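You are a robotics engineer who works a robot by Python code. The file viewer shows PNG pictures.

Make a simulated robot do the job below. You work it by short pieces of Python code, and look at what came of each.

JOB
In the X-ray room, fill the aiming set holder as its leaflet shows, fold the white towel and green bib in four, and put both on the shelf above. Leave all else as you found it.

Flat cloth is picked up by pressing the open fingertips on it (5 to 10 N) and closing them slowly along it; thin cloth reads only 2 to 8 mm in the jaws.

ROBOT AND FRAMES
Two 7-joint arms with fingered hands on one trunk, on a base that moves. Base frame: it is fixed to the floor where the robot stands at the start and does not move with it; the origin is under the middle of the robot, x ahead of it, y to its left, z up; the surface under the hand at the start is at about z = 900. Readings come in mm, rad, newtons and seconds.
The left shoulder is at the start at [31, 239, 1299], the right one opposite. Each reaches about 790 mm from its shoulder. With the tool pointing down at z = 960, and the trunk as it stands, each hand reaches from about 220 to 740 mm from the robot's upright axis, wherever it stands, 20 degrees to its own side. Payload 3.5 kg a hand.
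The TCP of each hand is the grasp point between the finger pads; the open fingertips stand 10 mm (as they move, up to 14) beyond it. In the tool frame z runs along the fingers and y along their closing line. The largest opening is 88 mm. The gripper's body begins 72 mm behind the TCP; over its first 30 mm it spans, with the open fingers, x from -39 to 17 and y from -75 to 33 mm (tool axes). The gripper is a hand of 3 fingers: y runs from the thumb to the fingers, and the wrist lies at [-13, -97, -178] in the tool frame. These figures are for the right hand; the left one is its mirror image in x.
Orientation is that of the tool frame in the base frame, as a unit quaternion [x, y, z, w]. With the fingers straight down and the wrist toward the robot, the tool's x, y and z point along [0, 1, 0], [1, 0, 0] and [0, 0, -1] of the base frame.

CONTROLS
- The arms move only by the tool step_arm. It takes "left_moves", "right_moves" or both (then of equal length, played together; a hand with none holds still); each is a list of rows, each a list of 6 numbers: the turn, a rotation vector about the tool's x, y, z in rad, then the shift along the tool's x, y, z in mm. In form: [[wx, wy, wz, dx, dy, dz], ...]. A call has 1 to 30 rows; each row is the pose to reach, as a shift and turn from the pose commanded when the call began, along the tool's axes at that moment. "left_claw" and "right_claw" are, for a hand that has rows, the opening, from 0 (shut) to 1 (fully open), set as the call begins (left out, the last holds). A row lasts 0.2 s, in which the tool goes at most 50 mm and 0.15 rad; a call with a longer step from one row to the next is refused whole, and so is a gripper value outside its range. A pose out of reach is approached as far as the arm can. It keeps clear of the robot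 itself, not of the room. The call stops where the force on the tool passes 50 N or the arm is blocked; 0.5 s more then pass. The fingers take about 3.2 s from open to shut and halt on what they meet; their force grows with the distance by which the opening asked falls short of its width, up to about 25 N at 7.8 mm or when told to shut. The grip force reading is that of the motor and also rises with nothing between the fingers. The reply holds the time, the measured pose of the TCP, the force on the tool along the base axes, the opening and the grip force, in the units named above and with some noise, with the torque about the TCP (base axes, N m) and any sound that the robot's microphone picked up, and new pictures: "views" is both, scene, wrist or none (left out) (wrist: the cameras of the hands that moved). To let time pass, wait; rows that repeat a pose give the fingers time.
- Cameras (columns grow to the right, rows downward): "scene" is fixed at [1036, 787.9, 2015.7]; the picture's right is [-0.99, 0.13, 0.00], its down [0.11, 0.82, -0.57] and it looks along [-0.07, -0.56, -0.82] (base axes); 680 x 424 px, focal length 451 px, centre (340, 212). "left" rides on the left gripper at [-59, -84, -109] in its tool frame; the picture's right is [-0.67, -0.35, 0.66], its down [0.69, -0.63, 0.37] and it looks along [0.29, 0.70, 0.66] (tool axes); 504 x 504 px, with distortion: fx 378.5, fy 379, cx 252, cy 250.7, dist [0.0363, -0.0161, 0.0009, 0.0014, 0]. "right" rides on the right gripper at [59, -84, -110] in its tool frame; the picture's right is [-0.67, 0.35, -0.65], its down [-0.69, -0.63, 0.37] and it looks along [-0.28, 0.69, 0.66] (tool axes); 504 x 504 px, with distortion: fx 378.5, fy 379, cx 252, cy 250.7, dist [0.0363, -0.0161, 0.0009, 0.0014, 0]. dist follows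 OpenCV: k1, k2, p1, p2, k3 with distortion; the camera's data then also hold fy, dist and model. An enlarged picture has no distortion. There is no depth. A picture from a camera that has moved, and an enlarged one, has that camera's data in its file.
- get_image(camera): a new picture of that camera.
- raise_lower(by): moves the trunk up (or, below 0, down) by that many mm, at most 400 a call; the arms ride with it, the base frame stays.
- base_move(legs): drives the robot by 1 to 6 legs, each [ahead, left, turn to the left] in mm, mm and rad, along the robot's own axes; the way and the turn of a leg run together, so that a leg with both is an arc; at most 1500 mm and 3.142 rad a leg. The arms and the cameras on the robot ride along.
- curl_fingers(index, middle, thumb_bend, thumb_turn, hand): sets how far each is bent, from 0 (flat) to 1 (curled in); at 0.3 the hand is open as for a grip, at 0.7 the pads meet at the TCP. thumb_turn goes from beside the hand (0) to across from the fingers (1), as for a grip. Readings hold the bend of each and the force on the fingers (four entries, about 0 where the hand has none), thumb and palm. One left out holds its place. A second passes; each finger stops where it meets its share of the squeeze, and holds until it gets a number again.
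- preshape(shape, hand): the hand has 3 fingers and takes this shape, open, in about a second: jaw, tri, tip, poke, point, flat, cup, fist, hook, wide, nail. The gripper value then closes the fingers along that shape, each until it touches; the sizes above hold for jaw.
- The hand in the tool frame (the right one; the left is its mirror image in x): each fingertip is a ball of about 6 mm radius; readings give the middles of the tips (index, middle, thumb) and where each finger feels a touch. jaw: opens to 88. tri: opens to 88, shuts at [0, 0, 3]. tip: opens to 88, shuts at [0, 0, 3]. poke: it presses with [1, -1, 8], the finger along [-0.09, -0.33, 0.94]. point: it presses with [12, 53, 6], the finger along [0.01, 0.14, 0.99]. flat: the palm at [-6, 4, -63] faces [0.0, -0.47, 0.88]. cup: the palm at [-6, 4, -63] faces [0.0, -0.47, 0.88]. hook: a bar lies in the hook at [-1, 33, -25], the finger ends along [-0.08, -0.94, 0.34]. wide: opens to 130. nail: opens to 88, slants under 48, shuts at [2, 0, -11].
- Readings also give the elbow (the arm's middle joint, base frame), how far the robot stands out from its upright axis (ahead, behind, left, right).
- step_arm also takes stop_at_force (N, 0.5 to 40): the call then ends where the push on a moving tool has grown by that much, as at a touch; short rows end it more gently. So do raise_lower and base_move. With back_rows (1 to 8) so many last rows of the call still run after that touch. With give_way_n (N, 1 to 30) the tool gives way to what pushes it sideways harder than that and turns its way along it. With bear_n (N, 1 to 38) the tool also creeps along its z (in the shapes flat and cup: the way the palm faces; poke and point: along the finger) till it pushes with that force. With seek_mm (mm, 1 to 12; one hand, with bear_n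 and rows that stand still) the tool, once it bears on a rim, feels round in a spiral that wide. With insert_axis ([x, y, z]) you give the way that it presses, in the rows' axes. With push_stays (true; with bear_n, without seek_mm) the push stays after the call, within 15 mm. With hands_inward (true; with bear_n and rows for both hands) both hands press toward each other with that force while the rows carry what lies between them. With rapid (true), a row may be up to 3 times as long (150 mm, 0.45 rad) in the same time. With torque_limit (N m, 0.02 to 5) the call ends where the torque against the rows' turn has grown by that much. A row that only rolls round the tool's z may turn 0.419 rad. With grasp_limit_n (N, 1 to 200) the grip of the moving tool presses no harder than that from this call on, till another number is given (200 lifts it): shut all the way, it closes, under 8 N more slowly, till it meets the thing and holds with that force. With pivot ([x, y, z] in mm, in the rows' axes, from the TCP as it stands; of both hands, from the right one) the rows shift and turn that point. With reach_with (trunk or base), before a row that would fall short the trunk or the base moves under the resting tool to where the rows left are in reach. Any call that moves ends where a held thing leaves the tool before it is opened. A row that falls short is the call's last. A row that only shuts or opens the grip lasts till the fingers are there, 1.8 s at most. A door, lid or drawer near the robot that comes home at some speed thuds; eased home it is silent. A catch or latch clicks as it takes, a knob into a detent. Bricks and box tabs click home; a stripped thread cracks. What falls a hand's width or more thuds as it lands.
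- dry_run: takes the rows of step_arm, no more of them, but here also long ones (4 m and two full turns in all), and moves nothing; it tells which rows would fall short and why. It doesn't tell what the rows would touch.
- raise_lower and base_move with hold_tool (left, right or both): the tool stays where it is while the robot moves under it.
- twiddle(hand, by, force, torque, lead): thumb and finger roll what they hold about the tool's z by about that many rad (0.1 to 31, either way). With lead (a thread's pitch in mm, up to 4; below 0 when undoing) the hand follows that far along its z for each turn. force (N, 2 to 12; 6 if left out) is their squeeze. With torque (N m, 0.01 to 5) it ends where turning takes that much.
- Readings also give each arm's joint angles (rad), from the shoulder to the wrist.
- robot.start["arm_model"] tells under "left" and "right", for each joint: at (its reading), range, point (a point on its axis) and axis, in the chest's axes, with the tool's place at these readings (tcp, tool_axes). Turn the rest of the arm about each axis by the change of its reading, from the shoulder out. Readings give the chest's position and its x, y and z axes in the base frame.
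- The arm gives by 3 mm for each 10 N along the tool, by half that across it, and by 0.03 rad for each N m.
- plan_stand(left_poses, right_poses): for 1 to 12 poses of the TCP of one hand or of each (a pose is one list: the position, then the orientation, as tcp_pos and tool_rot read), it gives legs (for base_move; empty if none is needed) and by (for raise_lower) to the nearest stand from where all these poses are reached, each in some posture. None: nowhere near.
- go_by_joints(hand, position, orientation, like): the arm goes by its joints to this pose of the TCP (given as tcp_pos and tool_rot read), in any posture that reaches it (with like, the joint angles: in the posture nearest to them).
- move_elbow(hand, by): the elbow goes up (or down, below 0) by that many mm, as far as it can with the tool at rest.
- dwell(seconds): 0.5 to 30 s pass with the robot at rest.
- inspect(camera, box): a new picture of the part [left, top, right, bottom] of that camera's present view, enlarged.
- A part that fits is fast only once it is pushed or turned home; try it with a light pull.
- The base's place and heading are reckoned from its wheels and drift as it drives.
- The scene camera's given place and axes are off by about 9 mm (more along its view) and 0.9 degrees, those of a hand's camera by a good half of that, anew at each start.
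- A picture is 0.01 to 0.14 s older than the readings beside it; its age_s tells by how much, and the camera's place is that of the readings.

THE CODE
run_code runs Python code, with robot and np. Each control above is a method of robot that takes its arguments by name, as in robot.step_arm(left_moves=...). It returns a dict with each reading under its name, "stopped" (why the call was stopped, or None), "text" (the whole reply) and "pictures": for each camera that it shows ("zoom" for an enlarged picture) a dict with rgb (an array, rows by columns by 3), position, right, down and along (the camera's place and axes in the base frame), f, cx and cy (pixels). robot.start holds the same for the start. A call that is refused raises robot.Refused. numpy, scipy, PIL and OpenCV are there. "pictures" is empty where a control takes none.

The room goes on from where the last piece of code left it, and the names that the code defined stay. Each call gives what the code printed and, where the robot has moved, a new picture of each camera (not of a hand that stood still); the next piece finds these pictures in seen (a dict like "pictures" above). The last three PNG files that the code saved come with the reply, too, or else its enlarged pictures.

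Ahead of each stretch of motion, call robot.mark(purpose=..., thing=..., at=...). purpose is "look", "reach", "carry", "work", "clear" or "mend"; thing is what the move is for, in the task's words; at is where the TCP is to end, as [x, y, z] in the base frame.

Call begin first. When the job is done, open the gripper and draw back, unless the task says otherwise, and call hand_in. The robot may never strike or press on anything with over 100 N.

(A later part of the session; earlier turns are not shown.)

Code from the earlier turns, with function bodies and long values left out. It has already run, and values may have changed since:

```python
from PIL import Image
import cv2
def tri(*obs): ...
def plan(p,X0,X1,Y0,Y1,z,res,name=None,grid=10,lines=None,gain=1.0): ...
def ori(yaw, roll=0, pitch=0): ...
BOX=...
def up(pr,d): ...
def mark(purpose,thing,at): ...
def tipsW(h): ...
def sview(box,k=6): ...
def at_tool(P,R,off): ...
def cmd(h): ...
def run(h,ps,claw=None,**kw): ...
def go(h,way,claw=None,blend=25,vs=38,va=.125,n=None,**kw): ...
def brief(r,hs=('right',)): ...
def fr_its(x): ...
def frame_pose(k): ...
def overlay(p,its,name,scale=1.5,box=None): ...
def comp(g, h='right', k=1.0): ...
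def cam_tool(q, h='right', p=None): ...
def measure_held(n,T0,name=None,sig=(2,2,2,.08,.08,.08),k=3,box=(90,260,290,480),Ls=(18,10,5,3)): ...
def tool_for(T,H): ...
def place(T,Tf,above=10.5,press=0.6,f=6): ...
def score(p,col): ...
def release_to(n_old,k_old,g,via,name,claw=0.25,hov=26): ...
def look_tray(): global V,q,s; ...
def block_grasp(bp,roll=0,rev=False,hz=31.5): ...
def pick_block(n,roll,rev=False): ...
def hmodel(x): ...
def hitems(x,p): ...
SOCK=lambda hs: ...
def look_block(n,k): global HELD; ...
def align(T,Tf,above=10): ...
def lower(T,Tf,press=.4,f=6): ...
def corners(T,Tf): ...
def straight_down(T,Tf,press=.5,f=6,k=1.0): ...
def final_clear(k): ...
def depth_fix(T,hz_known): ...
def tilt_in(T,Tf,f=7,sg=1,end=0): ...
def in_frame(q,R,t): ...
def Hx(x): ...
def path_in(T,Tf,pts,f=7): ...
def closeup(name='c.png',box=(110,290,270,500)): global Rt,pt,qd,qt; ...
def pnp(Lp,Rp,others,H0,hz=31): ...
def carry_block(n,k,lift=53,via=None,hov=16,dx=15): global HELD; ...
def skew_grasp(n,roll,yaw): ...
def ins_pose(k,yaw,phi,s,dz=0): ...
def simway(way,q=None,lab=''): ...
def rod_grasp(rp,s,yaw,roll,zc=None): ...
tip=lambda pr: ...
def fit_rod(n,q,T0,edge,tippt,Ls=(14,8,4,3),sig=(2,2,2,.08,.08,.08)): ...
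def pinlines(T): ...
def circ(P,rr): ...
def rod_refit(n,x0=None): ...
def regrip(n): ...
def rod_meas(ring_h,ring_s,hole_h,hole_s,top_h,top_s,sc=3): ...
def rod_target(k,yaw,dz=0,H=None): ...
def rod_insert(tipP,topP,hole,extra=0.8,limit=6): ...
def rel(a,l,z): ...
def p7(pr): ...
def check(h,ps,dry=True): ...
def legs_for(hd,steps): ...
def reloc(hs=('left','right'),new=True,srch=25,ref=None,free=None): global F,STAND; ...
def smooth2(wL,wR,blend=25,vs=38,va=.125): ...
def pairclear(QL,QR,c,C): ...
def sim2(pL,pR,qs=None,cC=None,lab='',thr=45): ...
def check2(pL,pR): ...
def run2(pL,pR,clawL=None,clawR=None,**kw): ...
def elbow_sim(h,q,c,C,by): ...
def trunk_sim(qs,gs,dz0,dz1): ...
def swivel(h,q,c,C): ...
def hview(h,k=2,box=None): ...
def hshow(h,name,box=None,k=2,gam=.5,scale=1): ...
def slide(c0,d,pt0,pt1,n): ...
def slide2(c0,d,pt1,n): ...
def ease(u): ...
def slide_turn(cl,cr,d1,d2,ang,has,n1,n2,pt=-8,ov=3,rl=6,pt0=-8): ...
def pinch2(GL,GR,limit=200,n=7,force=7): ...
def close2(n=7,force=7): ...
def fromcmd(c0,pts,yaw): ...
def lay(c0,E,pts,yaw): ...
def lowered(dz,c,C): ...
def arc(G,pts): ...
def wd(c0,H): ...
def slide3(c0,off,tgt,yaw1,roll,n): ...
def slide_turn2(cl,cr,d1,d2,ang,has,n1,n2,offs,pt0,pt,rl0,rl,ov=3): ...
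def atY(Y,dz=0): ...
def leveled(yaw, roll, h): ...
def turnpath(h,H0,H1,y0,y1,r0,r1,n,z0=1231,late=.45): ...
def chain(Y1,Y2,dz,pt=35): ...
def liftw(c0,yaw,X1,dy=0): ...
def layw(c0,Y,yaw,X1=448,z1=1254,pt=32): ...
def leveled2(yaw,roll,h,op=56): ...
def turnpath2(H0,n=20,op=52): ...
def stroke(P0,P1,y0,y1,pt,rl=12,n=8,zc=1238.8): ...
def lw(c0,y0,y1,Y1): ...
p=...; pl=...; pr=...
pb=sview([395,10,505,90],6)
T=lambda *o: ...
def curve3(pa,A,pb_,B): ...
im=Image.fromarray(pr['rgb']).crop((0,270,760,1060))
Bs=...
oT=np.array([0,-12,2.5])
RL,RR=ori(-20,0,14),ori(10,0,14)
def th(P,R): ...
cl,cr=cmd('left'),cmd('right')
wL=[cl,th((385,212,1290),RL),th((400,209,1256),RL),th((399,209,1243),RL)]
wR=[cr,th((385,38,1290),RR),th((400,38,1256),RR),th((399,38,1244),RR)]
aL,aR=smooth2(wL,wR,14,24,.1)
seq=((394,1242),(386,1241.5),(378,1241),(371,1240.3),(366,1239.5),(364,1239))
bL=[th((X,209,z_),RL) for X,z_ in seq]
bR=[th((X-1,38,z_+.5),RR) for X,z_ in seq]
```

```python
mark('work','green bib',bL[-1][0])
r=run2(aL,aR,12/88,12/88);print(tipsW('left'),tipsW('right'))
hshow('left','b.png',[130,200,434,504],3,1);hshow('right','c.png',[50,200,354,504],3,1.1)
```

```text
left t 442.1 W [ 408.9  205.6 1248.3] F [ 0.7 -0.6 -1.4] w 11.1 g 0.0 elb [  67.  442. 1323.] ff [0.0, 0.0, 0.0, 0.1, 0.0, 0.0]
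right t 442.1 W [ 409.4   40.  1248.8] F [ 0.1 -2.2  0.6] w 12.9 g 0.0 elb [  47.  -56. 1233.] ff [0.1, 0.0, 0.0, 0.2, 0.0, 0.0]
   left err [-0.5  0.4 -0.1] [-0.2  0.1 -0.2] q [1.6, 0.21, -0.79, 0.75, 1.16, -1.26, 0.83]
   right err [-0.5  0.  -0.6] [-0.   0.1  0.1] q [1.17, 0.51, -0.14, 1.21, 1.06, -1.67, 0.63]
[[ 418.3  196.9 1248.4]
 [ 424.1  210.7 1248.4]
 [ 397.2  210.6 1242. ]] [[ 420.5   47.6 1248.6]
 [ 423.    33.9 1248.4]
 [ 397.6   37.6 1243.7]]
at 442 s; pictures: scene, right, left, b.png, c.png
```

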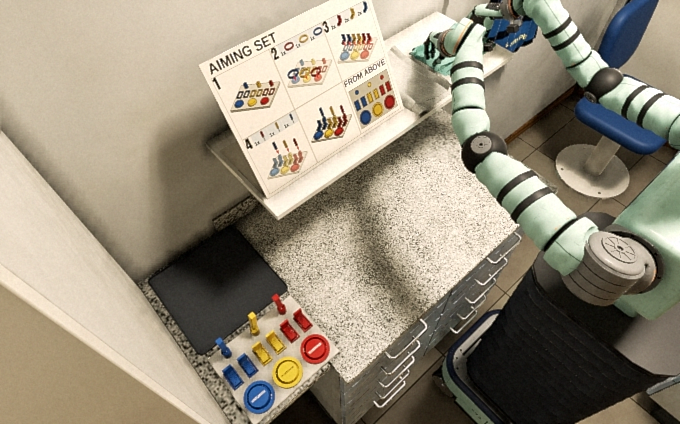

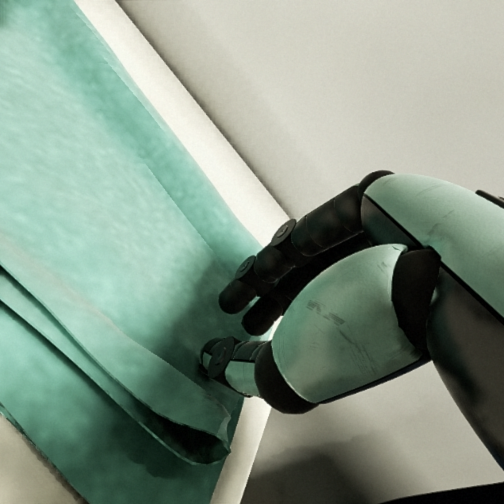

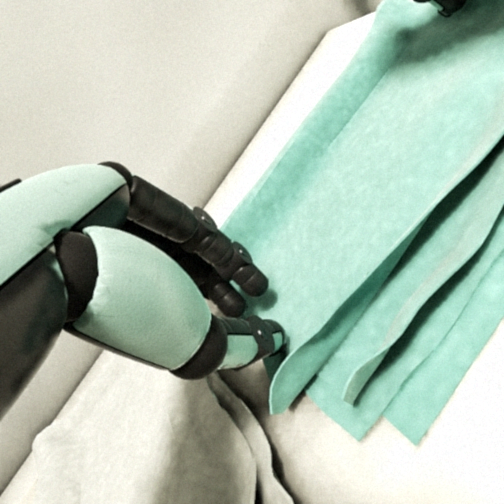

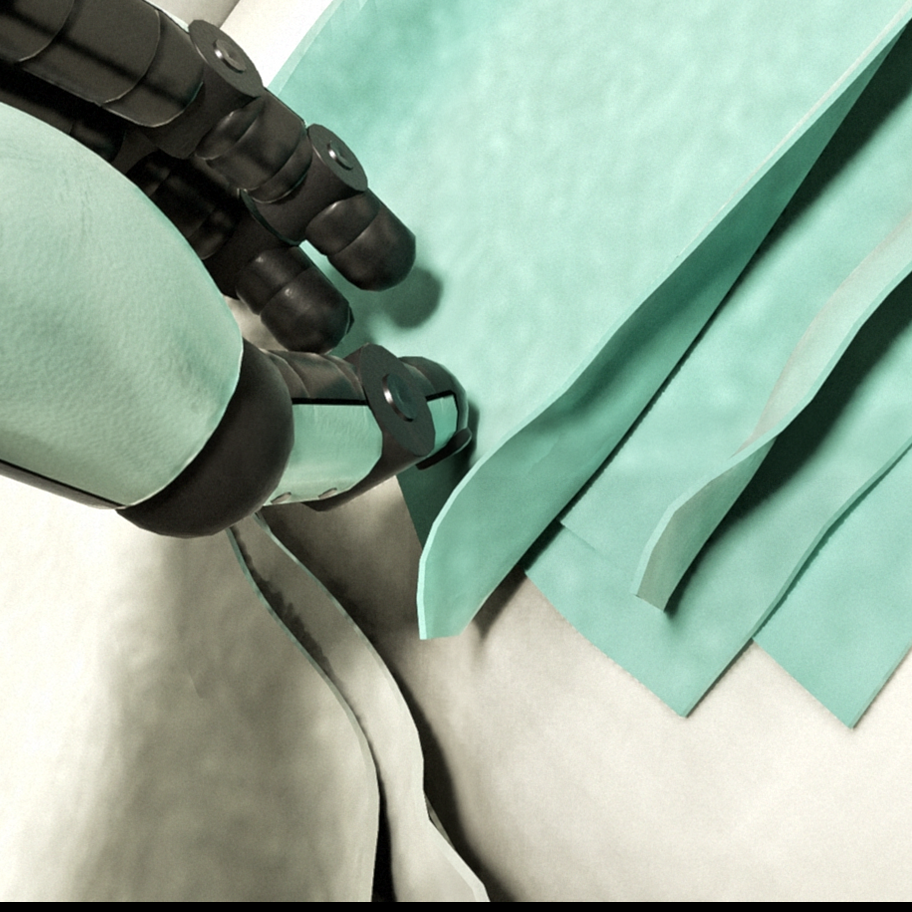

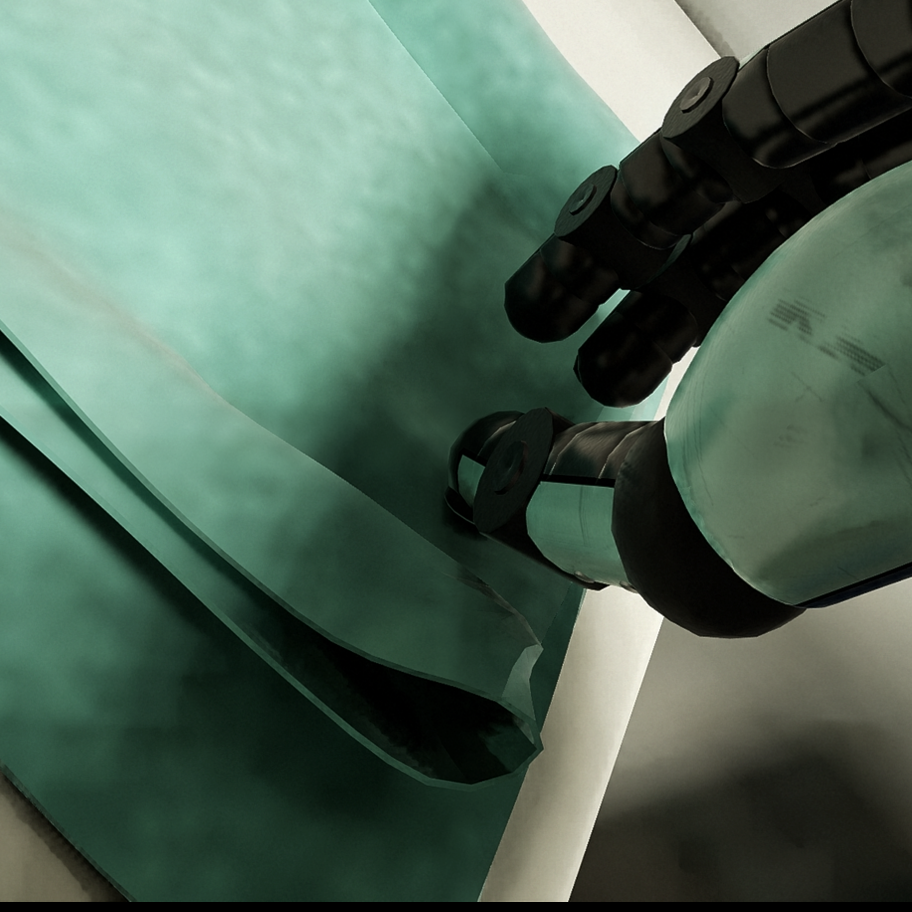

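```python
seq=((394,1243),(386,1243),(379,1243),(373,1242.5),(368,1241.5),(365,1240),(364,1238.2),(364,1237.8),(364,1237.8))
bL=[th((X+1,209,z_+.3),RL) for X,z_ in seq];bR=[th((X+1,37,z_+1),RR) for X,z_ in seq]
r=run2(bL,bR);print(tipsW('left'),tipsW('right'))
hshow('left','b.png',[130,200,434,504],3,1);hshow('right','c.png',[50,200,354,504],3,1.1)
```

```text
left t 444.9 W [ 375.2  206.  1244. ] F [ 0.4 -0.9  1.1] w 12.1 g 0.0 elb [  71.  474. 1303.] ff [0.0, 0.0, 0.1, 0.0, 0.0, 0.0]
right t 444.9 W [ 375.2   39.  1244.8] F [ 2.9 -0.5  2.8] w 11.7 g 0.1 elb [  35.  -70. 1208.] ff [0.0, 0.0, 0.0, 0.0, 0.1, 0.0]
   left err [-0.2  0.7  0.5] [-0.2  0.1 -0.1] q [1.52, 0.29, -0.8, 1.04, 1.15, -1.41, 1.02]
   right err [-0.7  0.1  0.6] [-0.   0.1  0.1] q [1.08, 0.53, -0.12, 1.42, 1.12, -1.8, 0.75]
[[ 384.6  197.3 1244.1]
 [ 390.4  211.1 1244.1]
 [ 364.   210.2 1239.4]] [[ 386.3   46.7 1244.6]
 [ 388.8   32.9 1244.4]
 [ 364.5   37.  1240.3]]
at 445 s; pictures: scene, right, left, b.png, c.png
```

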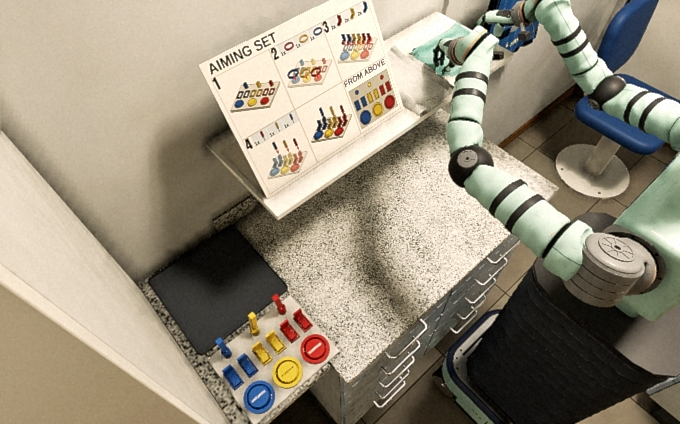

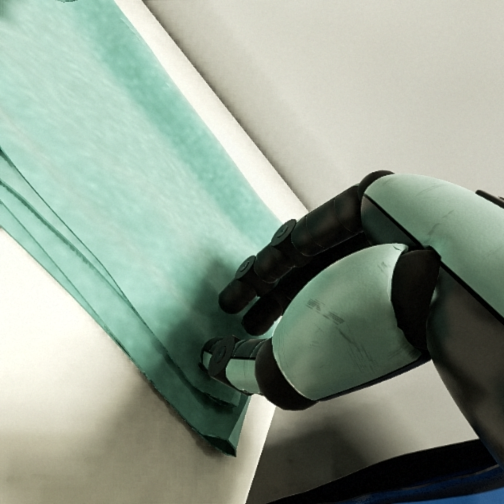

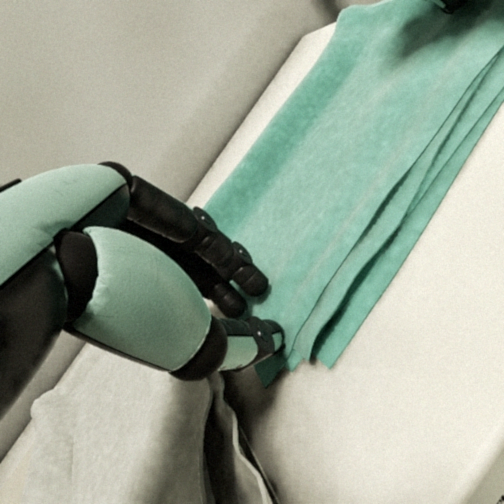

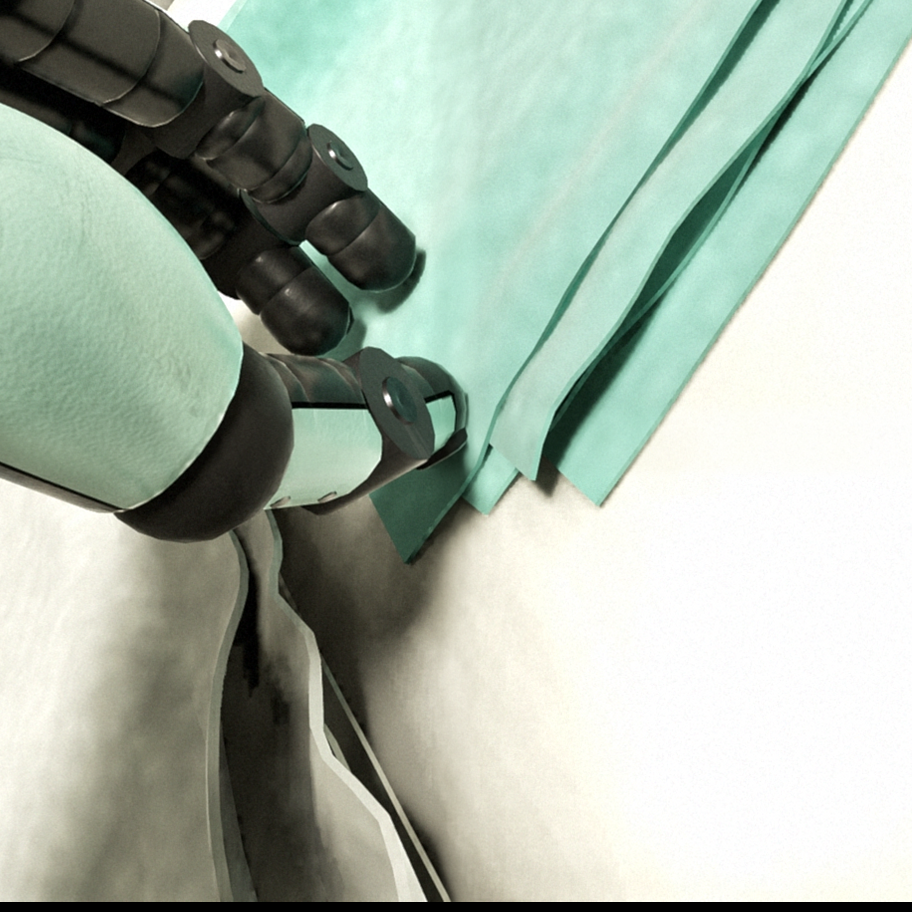

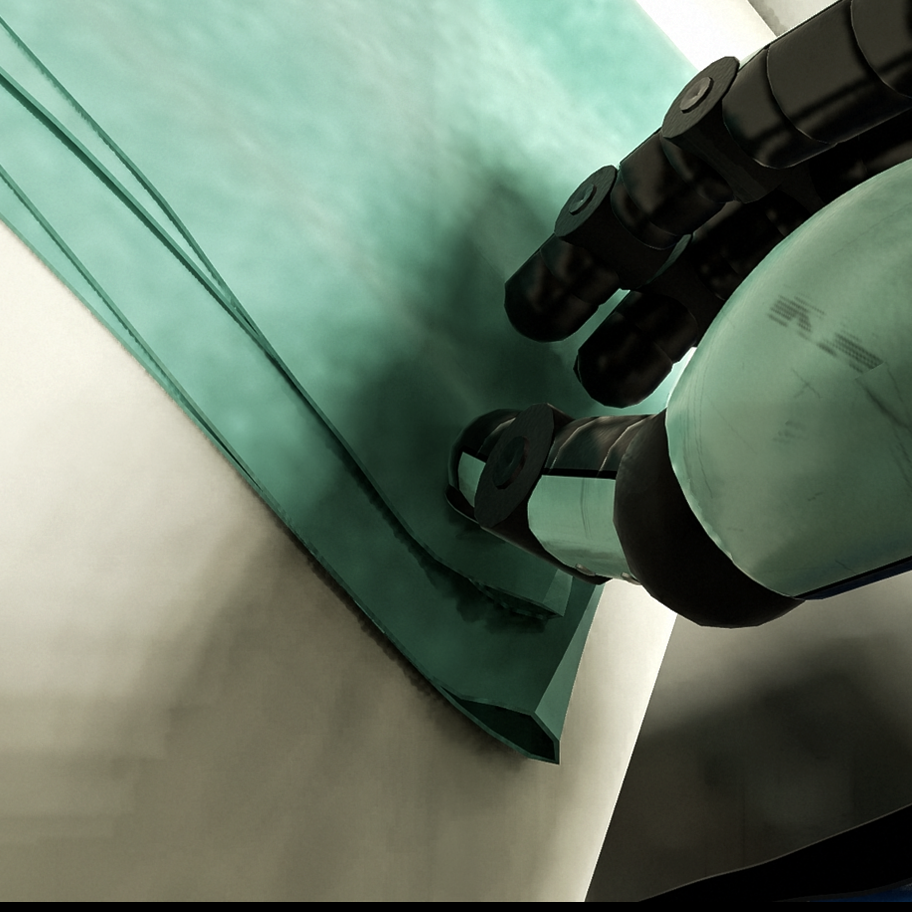

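```python
cl,cr=cmd('left'),cmd('right')
pL,pR=smooth2([cl,up(cl,20),(cl[0]+[-14,14,48],cl[1])],[cr,up(cr,20),(cr[0]+[-14,0,48],cr[1])],10,16,.1)
mark('clear','green bib',pL[-1][0])
r=run2(pL,pR)
pl=hview('left',3);pr=hview('right',3)
Image.fromarray(pl['rgb']).save('b.png');Image.fromarray(pr['rgb']).save('c.png')
```

```text
left t 446.1 W [ 361.6  220.1 1291.2] F [ 0.6 -0.4 -1. ] w 12.2 g 0.0 elb [  72.  486. 1323.] ff [0.0, 0.0, 0.1, 0.0, 0.0, 0.0]
right t 446.1 W [ 361.1   39.5 1291.6] F [ 2.8 -2.7 -0.5] w 11.1 g 0.1 elb [  43.  -70. 1234.] ff [0.0, 0.1, 0.1, 0.0, 0.0, 0.1]
   left err [ 0.3  0.9 -0.3] [-0.2  0.1 -0.2] q [1.56, 0.35, -0.75, 1.12, 1.24, -1.54, 1.06]
   right err [-0.7  0.6 -0.6] [-0.   0.1  0.1] q [1.16, 0.55, -0.09, 1.44, 1.22, -1.95, 0.83]
at 446 s; pictures: scene, right, left, b.png, c.png
```

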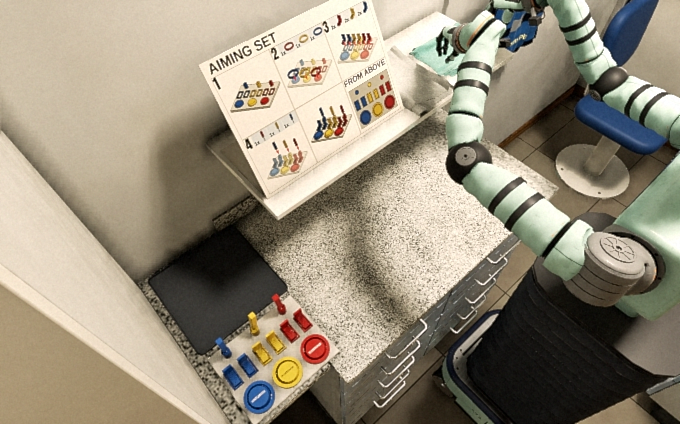

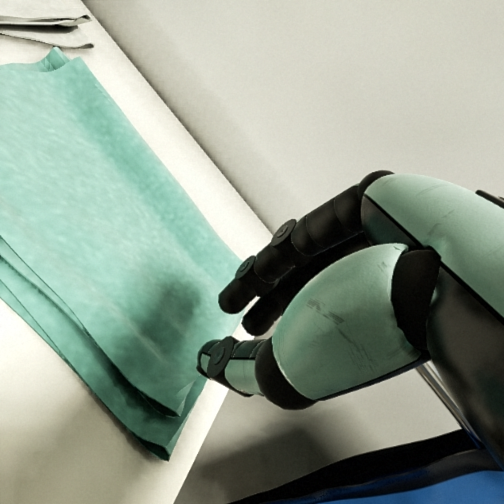

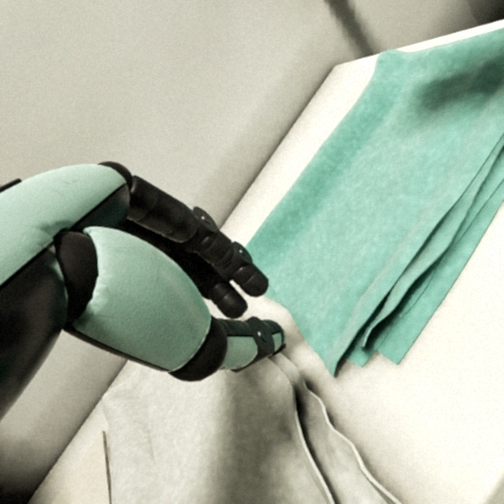

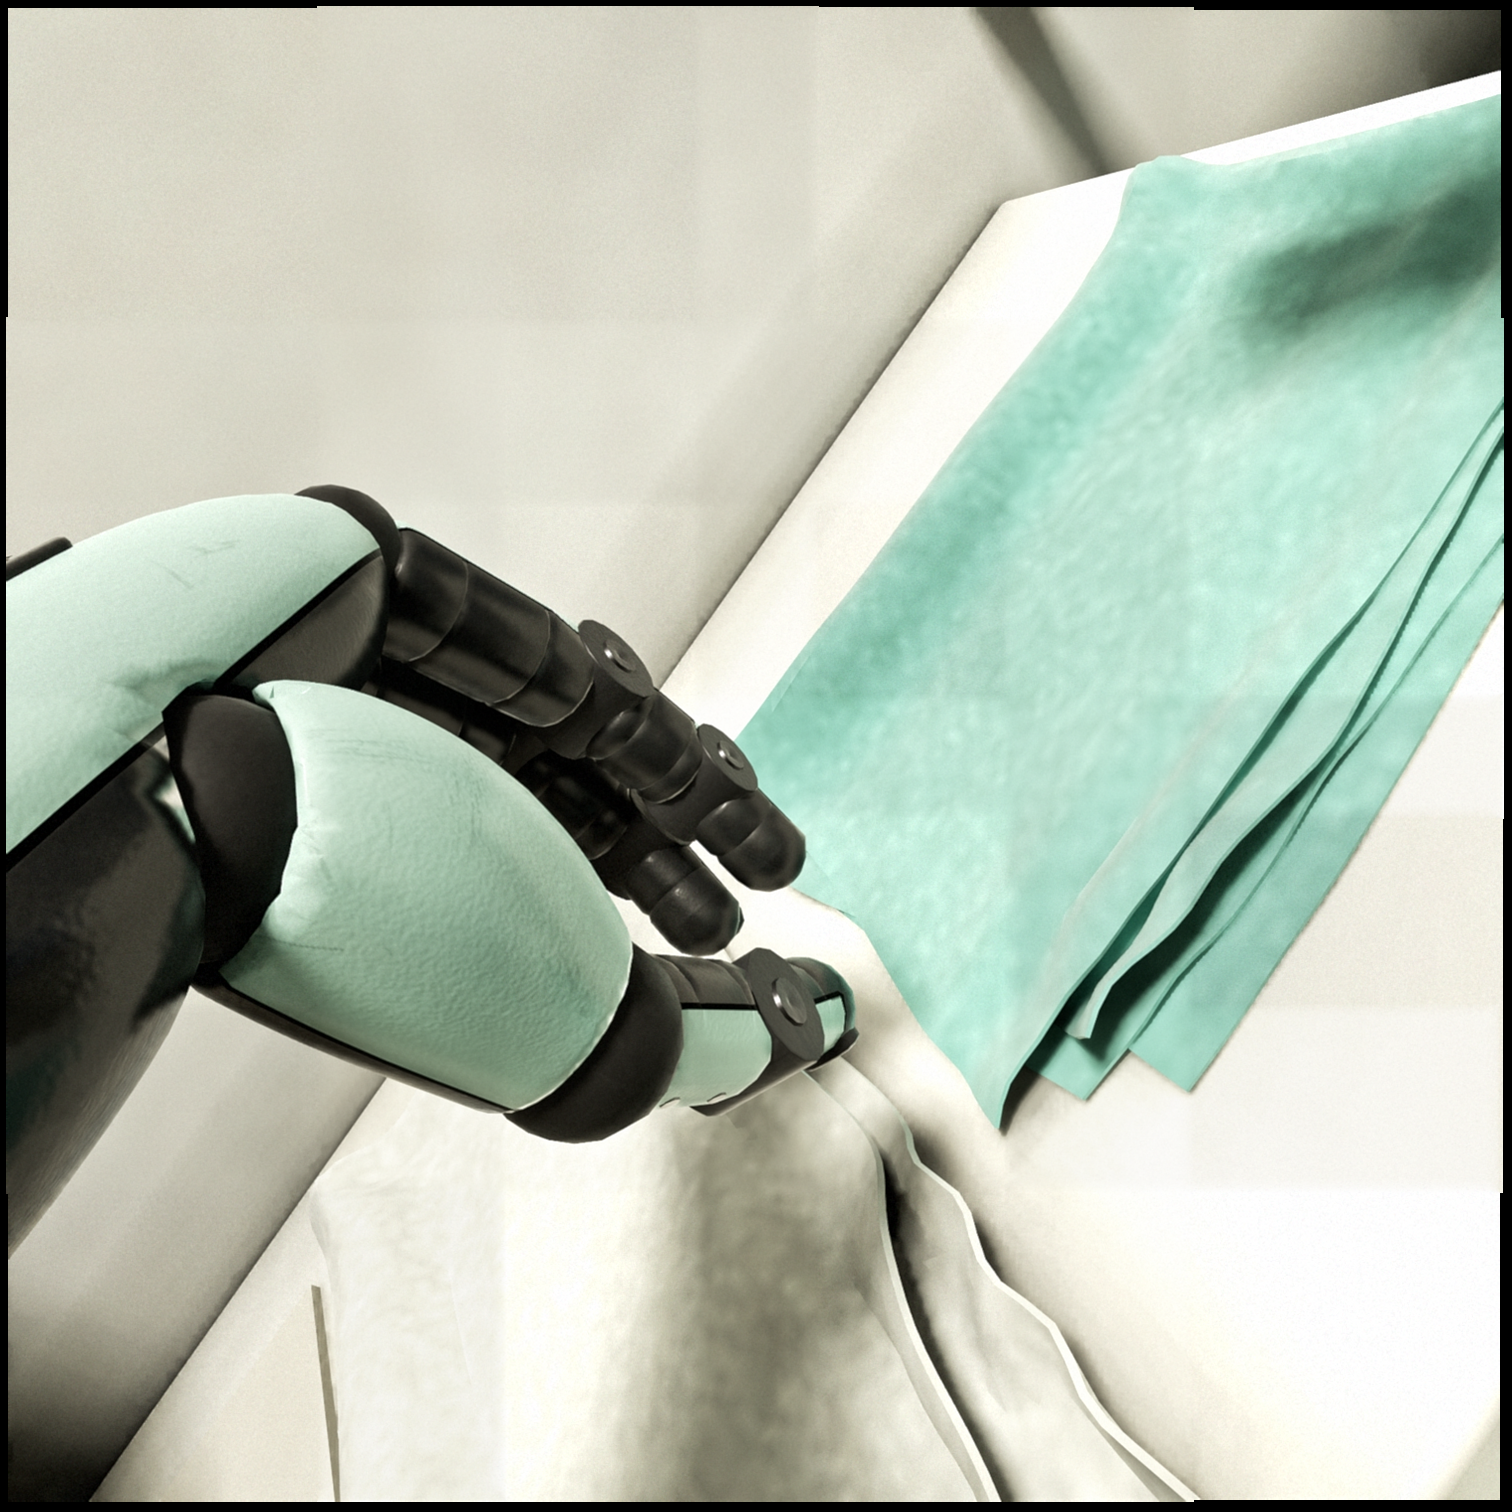

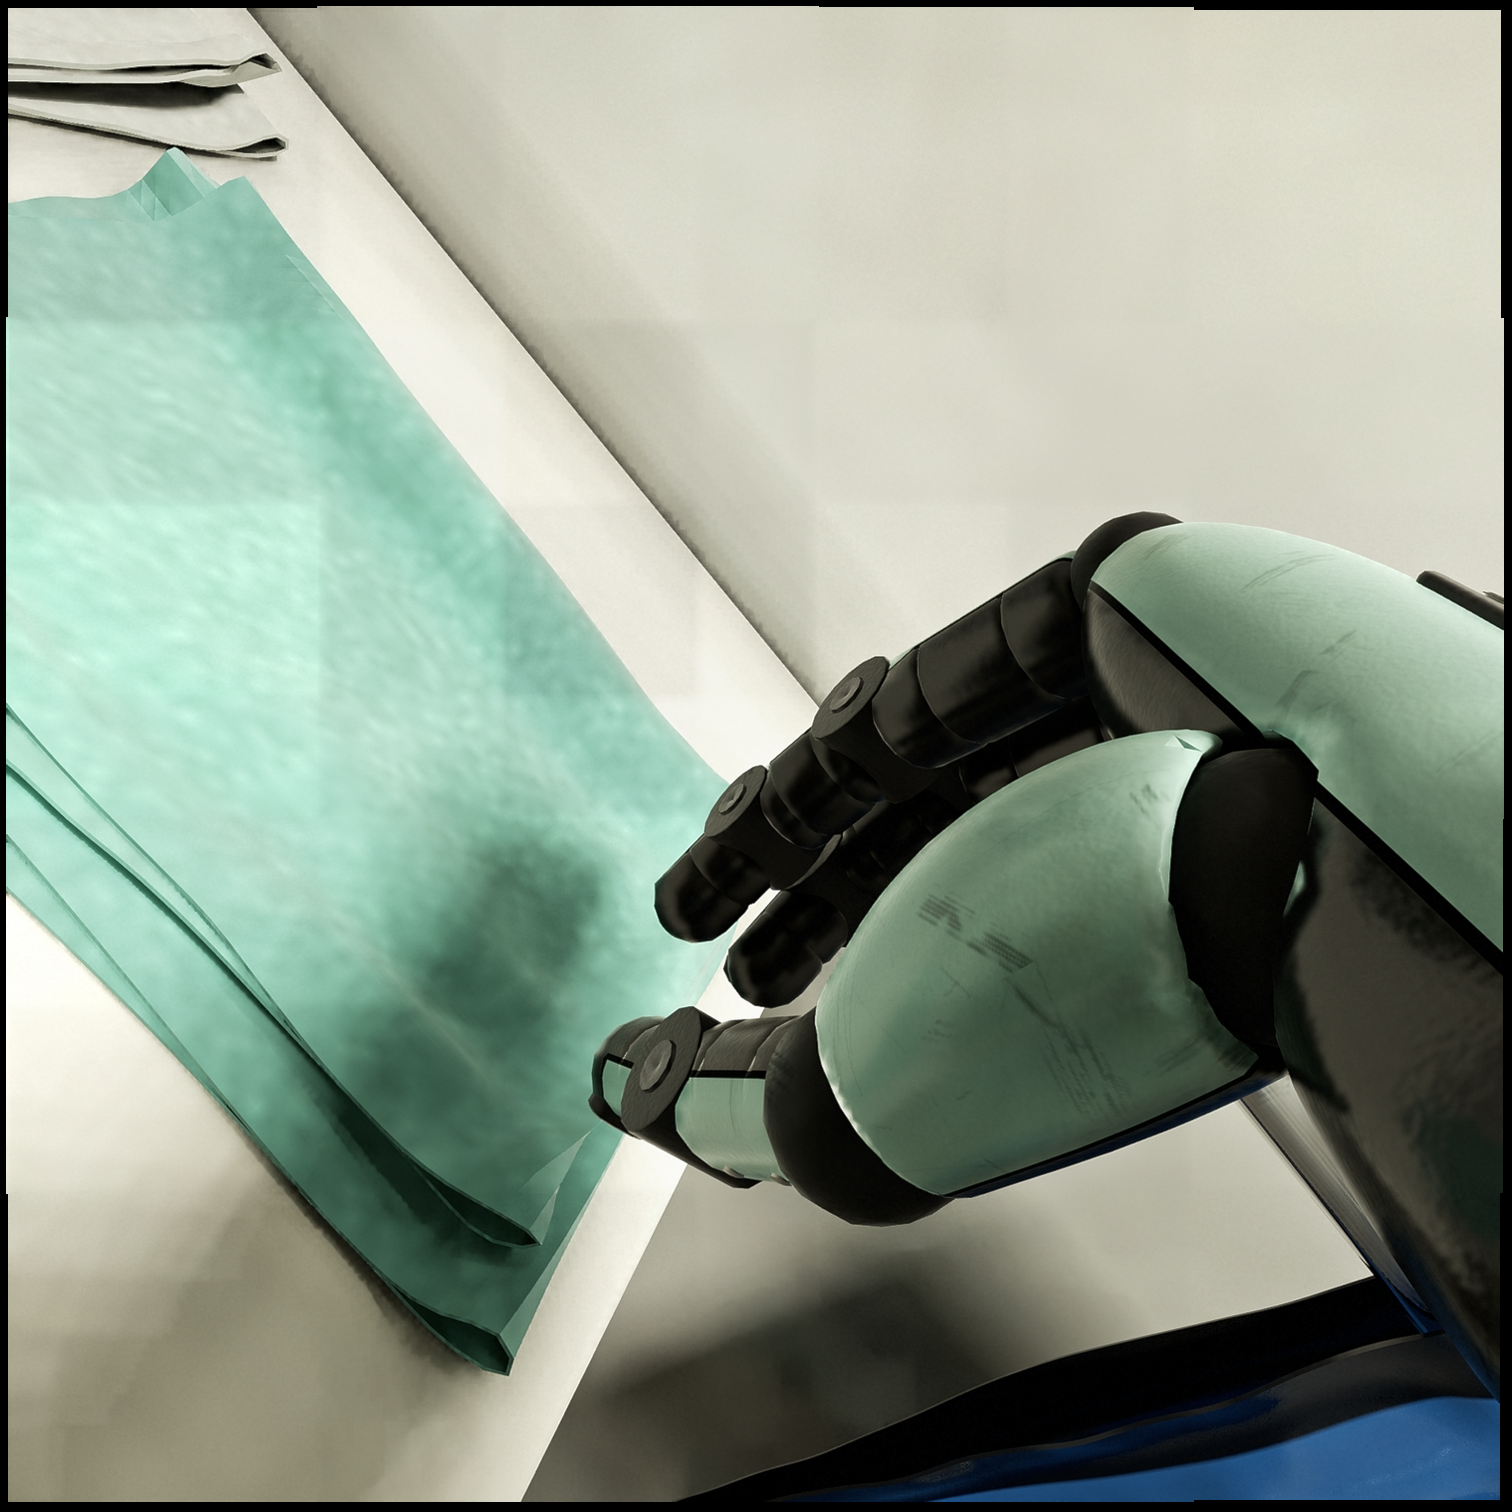

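```python
cl,cr=cmd('left'),cmd('right')
wL=[cl,(np.array([270,290,1305.]),ori(-14,0,18)),(np.array([170,400,1250.]),ori(-6,0,18))]
wR=[cr,(np.array([270,35,1305.]),ori(10,0,18)),(np.array([170,30,1250.]),ori(6,0,18))]
pL,pR=smooth2(wL,wR,35,26,.1)
m=check2(pL,pR);print(len(pL),m)
if m>20:
    mark('clear','green bib',pL[-1][0])
    r=run2(pL,pR,1.,1.)
    p=sview([380,0,530,130],6);Image.fromarray(p['rgb']).save('a.png')
    plan(p,270,600,-20,420,1233,0.4,'b.png',grid=20)
    p0=sview([0,0,680,424],2);Image.fromarray(p0['rgb']).save('c.png')
```

```text
left err 0.2 {} margins [1.42 0.77 1.82 0.21 1.33 0.78 1.06] elbow [  -1.  696. 1288.]
 right err 0.1 {} margins [1.82 0.95 2.48 0.21 1.24 0.49 1.45] elbow [ -41. -162. 1163.]
 pair 78
dry: ['every row is in reach']
13 60
left t 449.7 W [ 169.   401.  1249.4] F [ 0.2  0.3 -1.2] w 81.9 g 0.0 elb [  -5.  700. 1297.] ff [0.1, 0.0, 0.0, 0.1, 0.0, 0.1]
right t 449.7 W [ 169.    30.5 1249.5] F [ 1.3 -1.6  0.4] w 82.5 g 0.0 elb [ -43. -164. 1166.] ff [0.0, 0.0, 0.0, 0.0, 0.1, 0.0]
   left err [-1.   1.  -0.6] [-0.3  0.1  0.2] q [1.21, 1.05, -0.71, 2.36, 1.53, -2.05, 1.96]
   right err [-1.   0.5 -0.5] [-0.2  0.2 -0. ] q [0.74, 0.79, -0.04, 2.36, 1.63, -2.37, 1.56]
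at 452 s; pictures: scene, right, left, a.png, b.png, c.png
```

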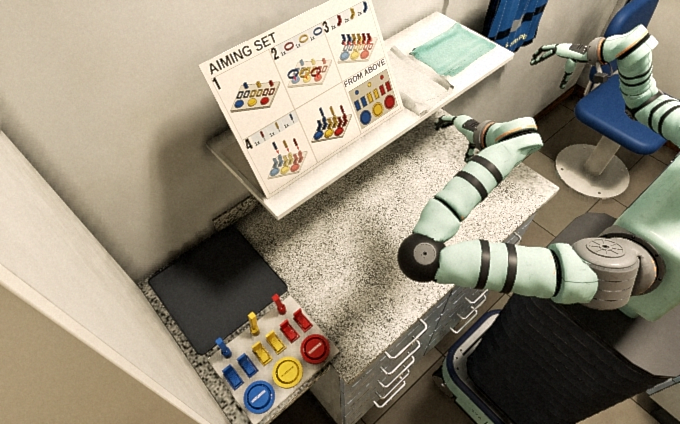

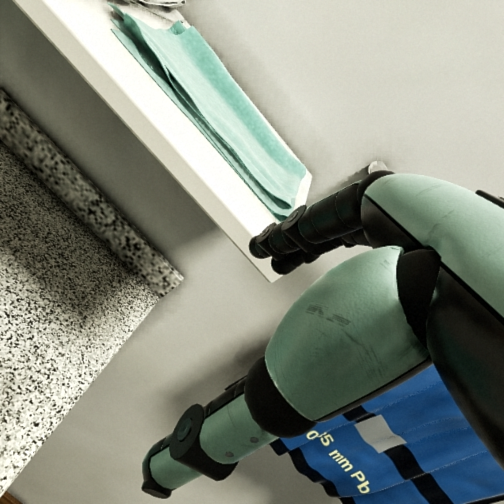

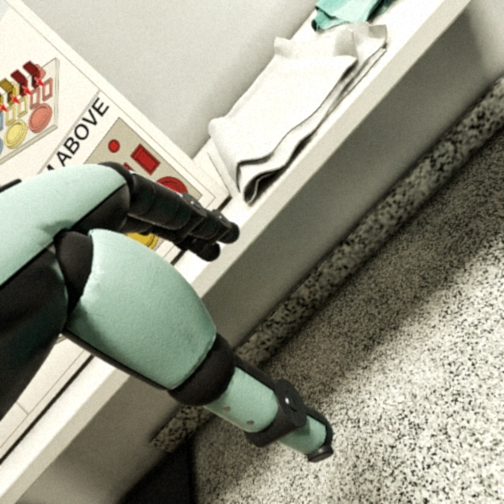

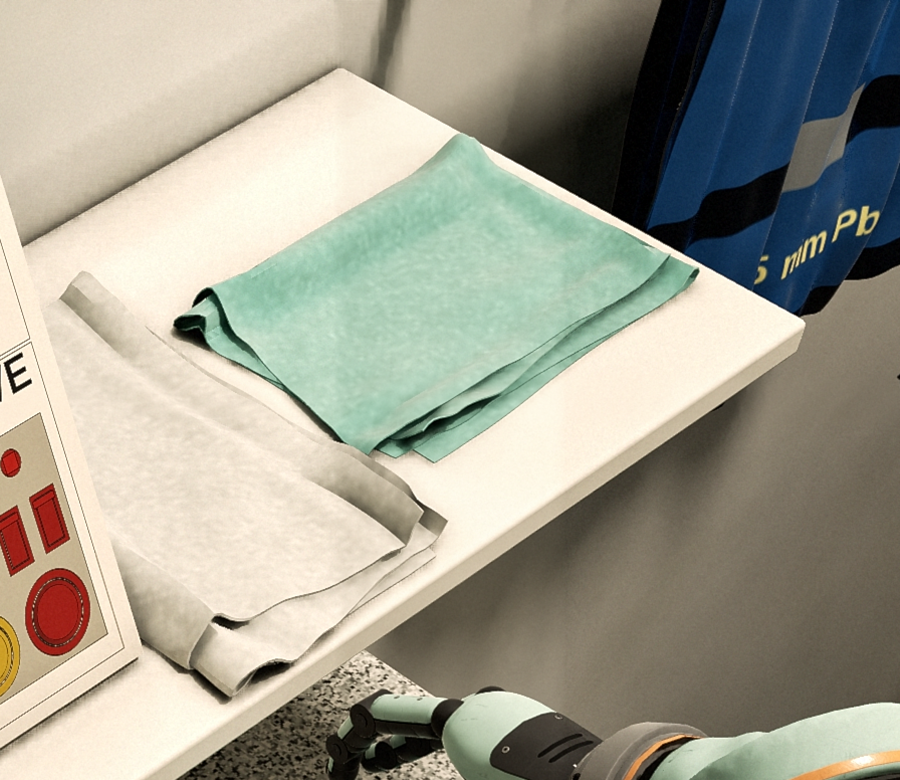

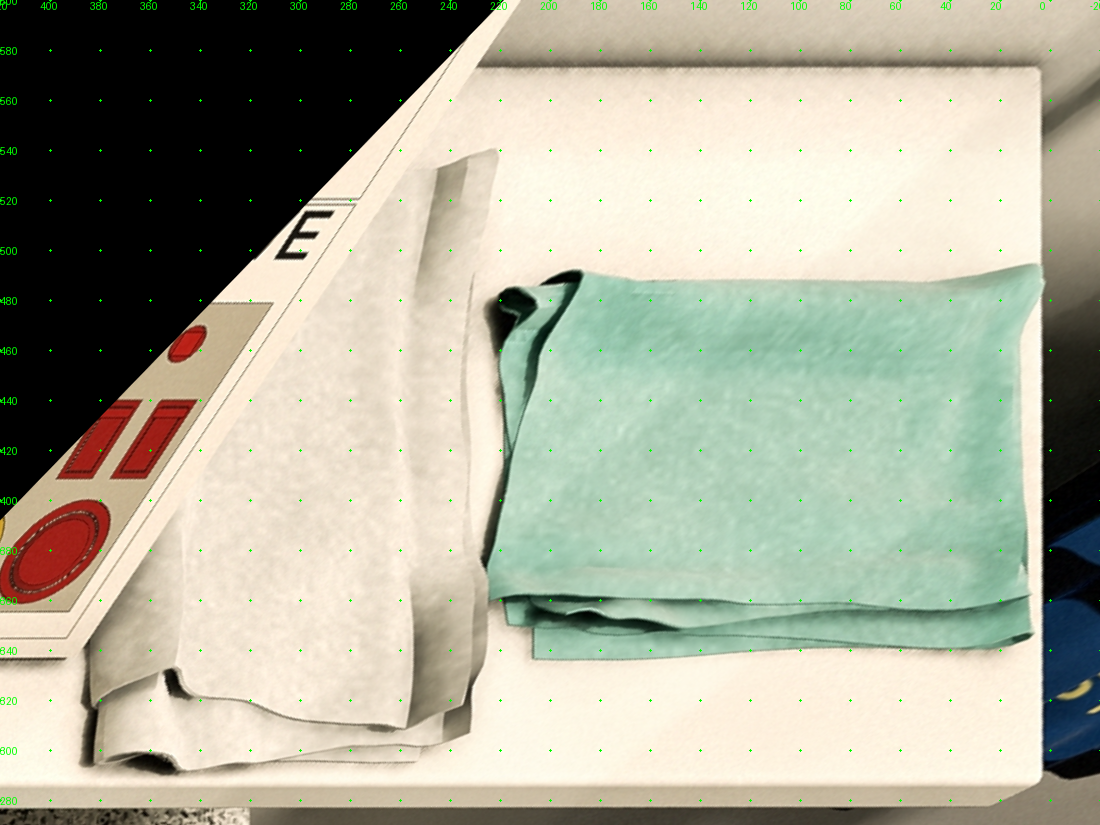

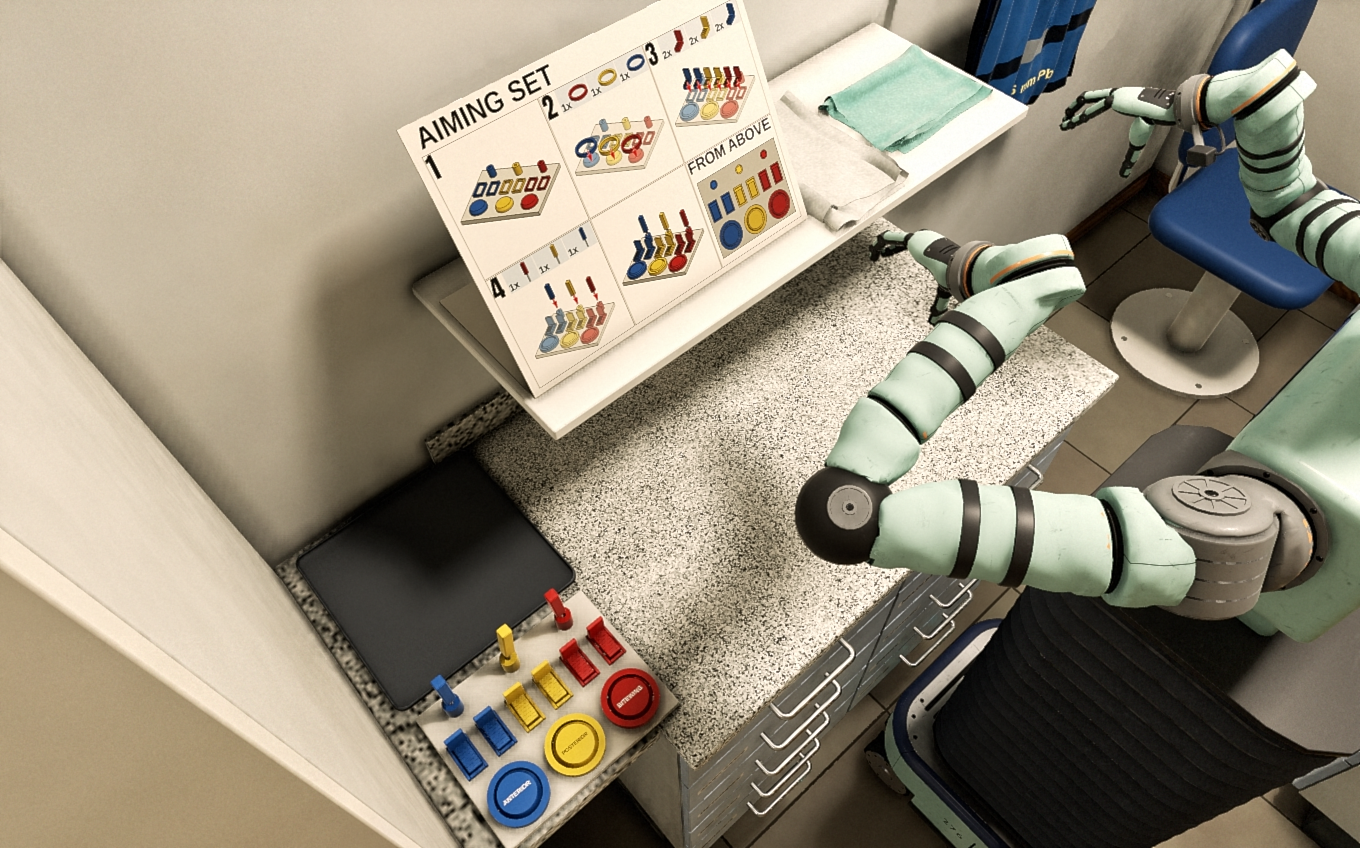

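```python
a=robot.start['pictures']['scene']['rgb'];b=robot.get_image(camera='scene')['pictures']['scene']['rgb']
d=np.clip(np.abs(cv2.GaussianBlur(a,(3,3),0).astype(int)-cv2.GaussianBlur(b,(3,3),0).astype(int))*3,0,255).astype(np.uint8)
Image.fromarray(a).resize((1360,848),Image.LANCZOS).save('a.png');Image.fromarray(d).resize((1360,848),Image.LANCZOS).save('b.png')
```

```text
at 454 s; pictures: a.png, b.png
```

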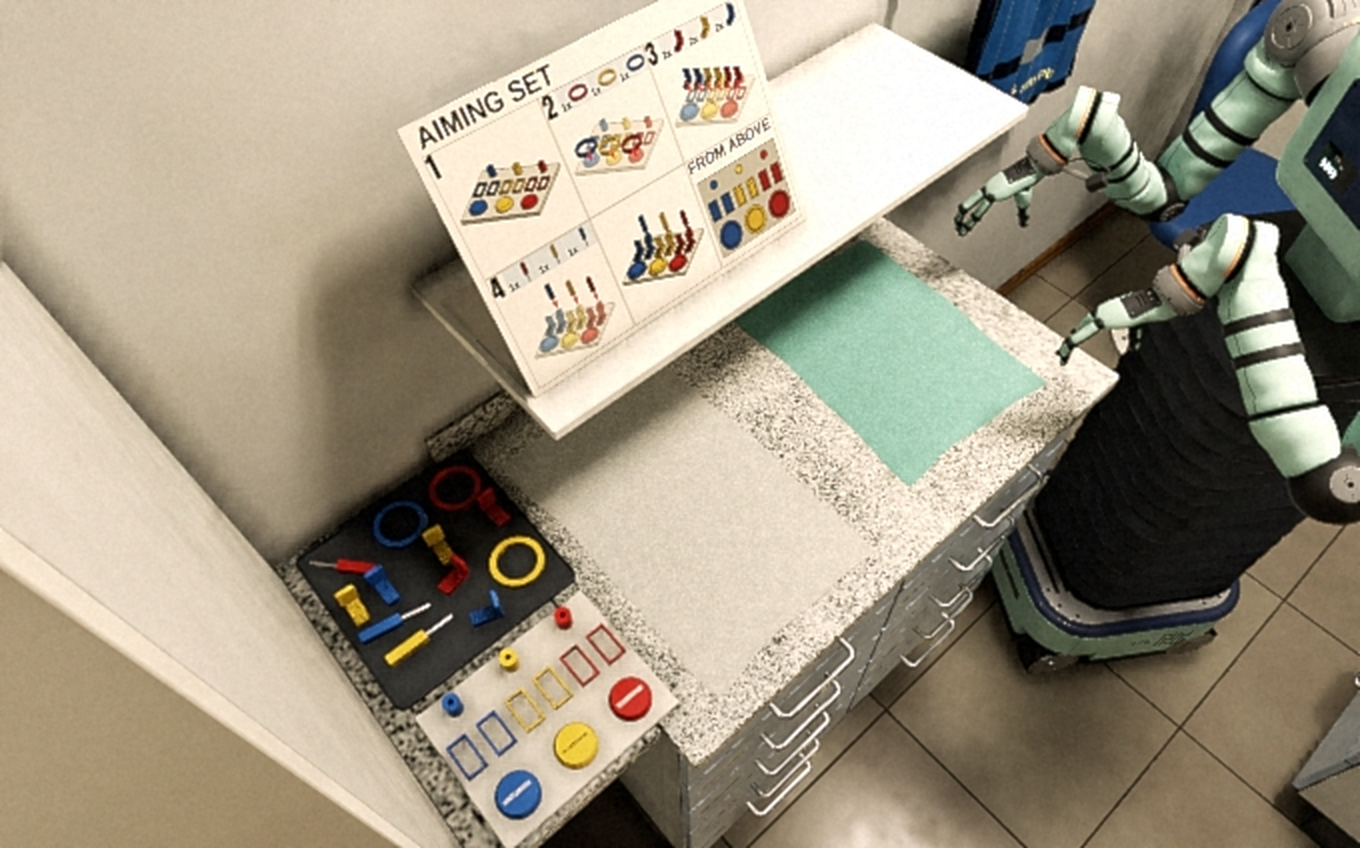

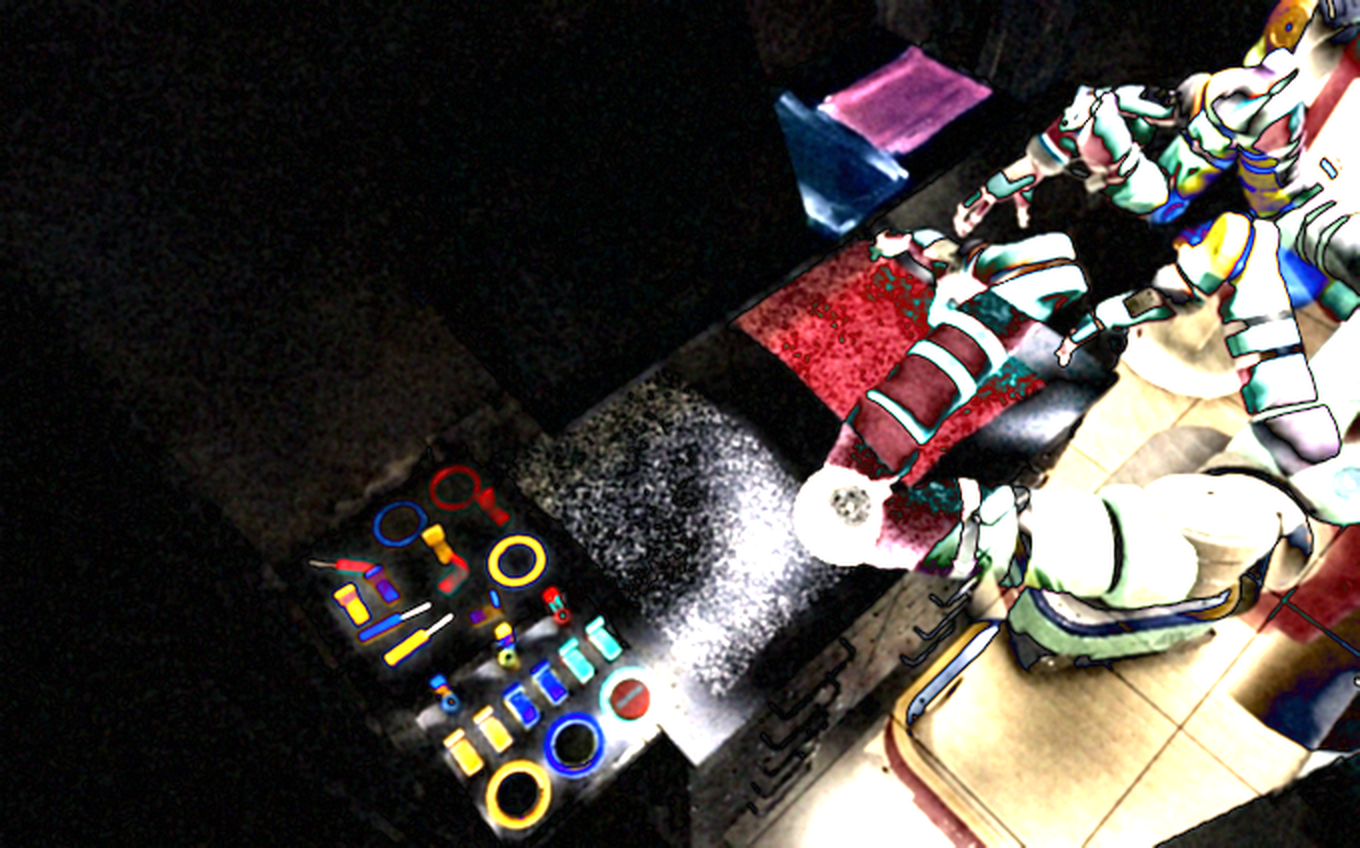

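Request:
hand_in()

```text
Handed in.
```

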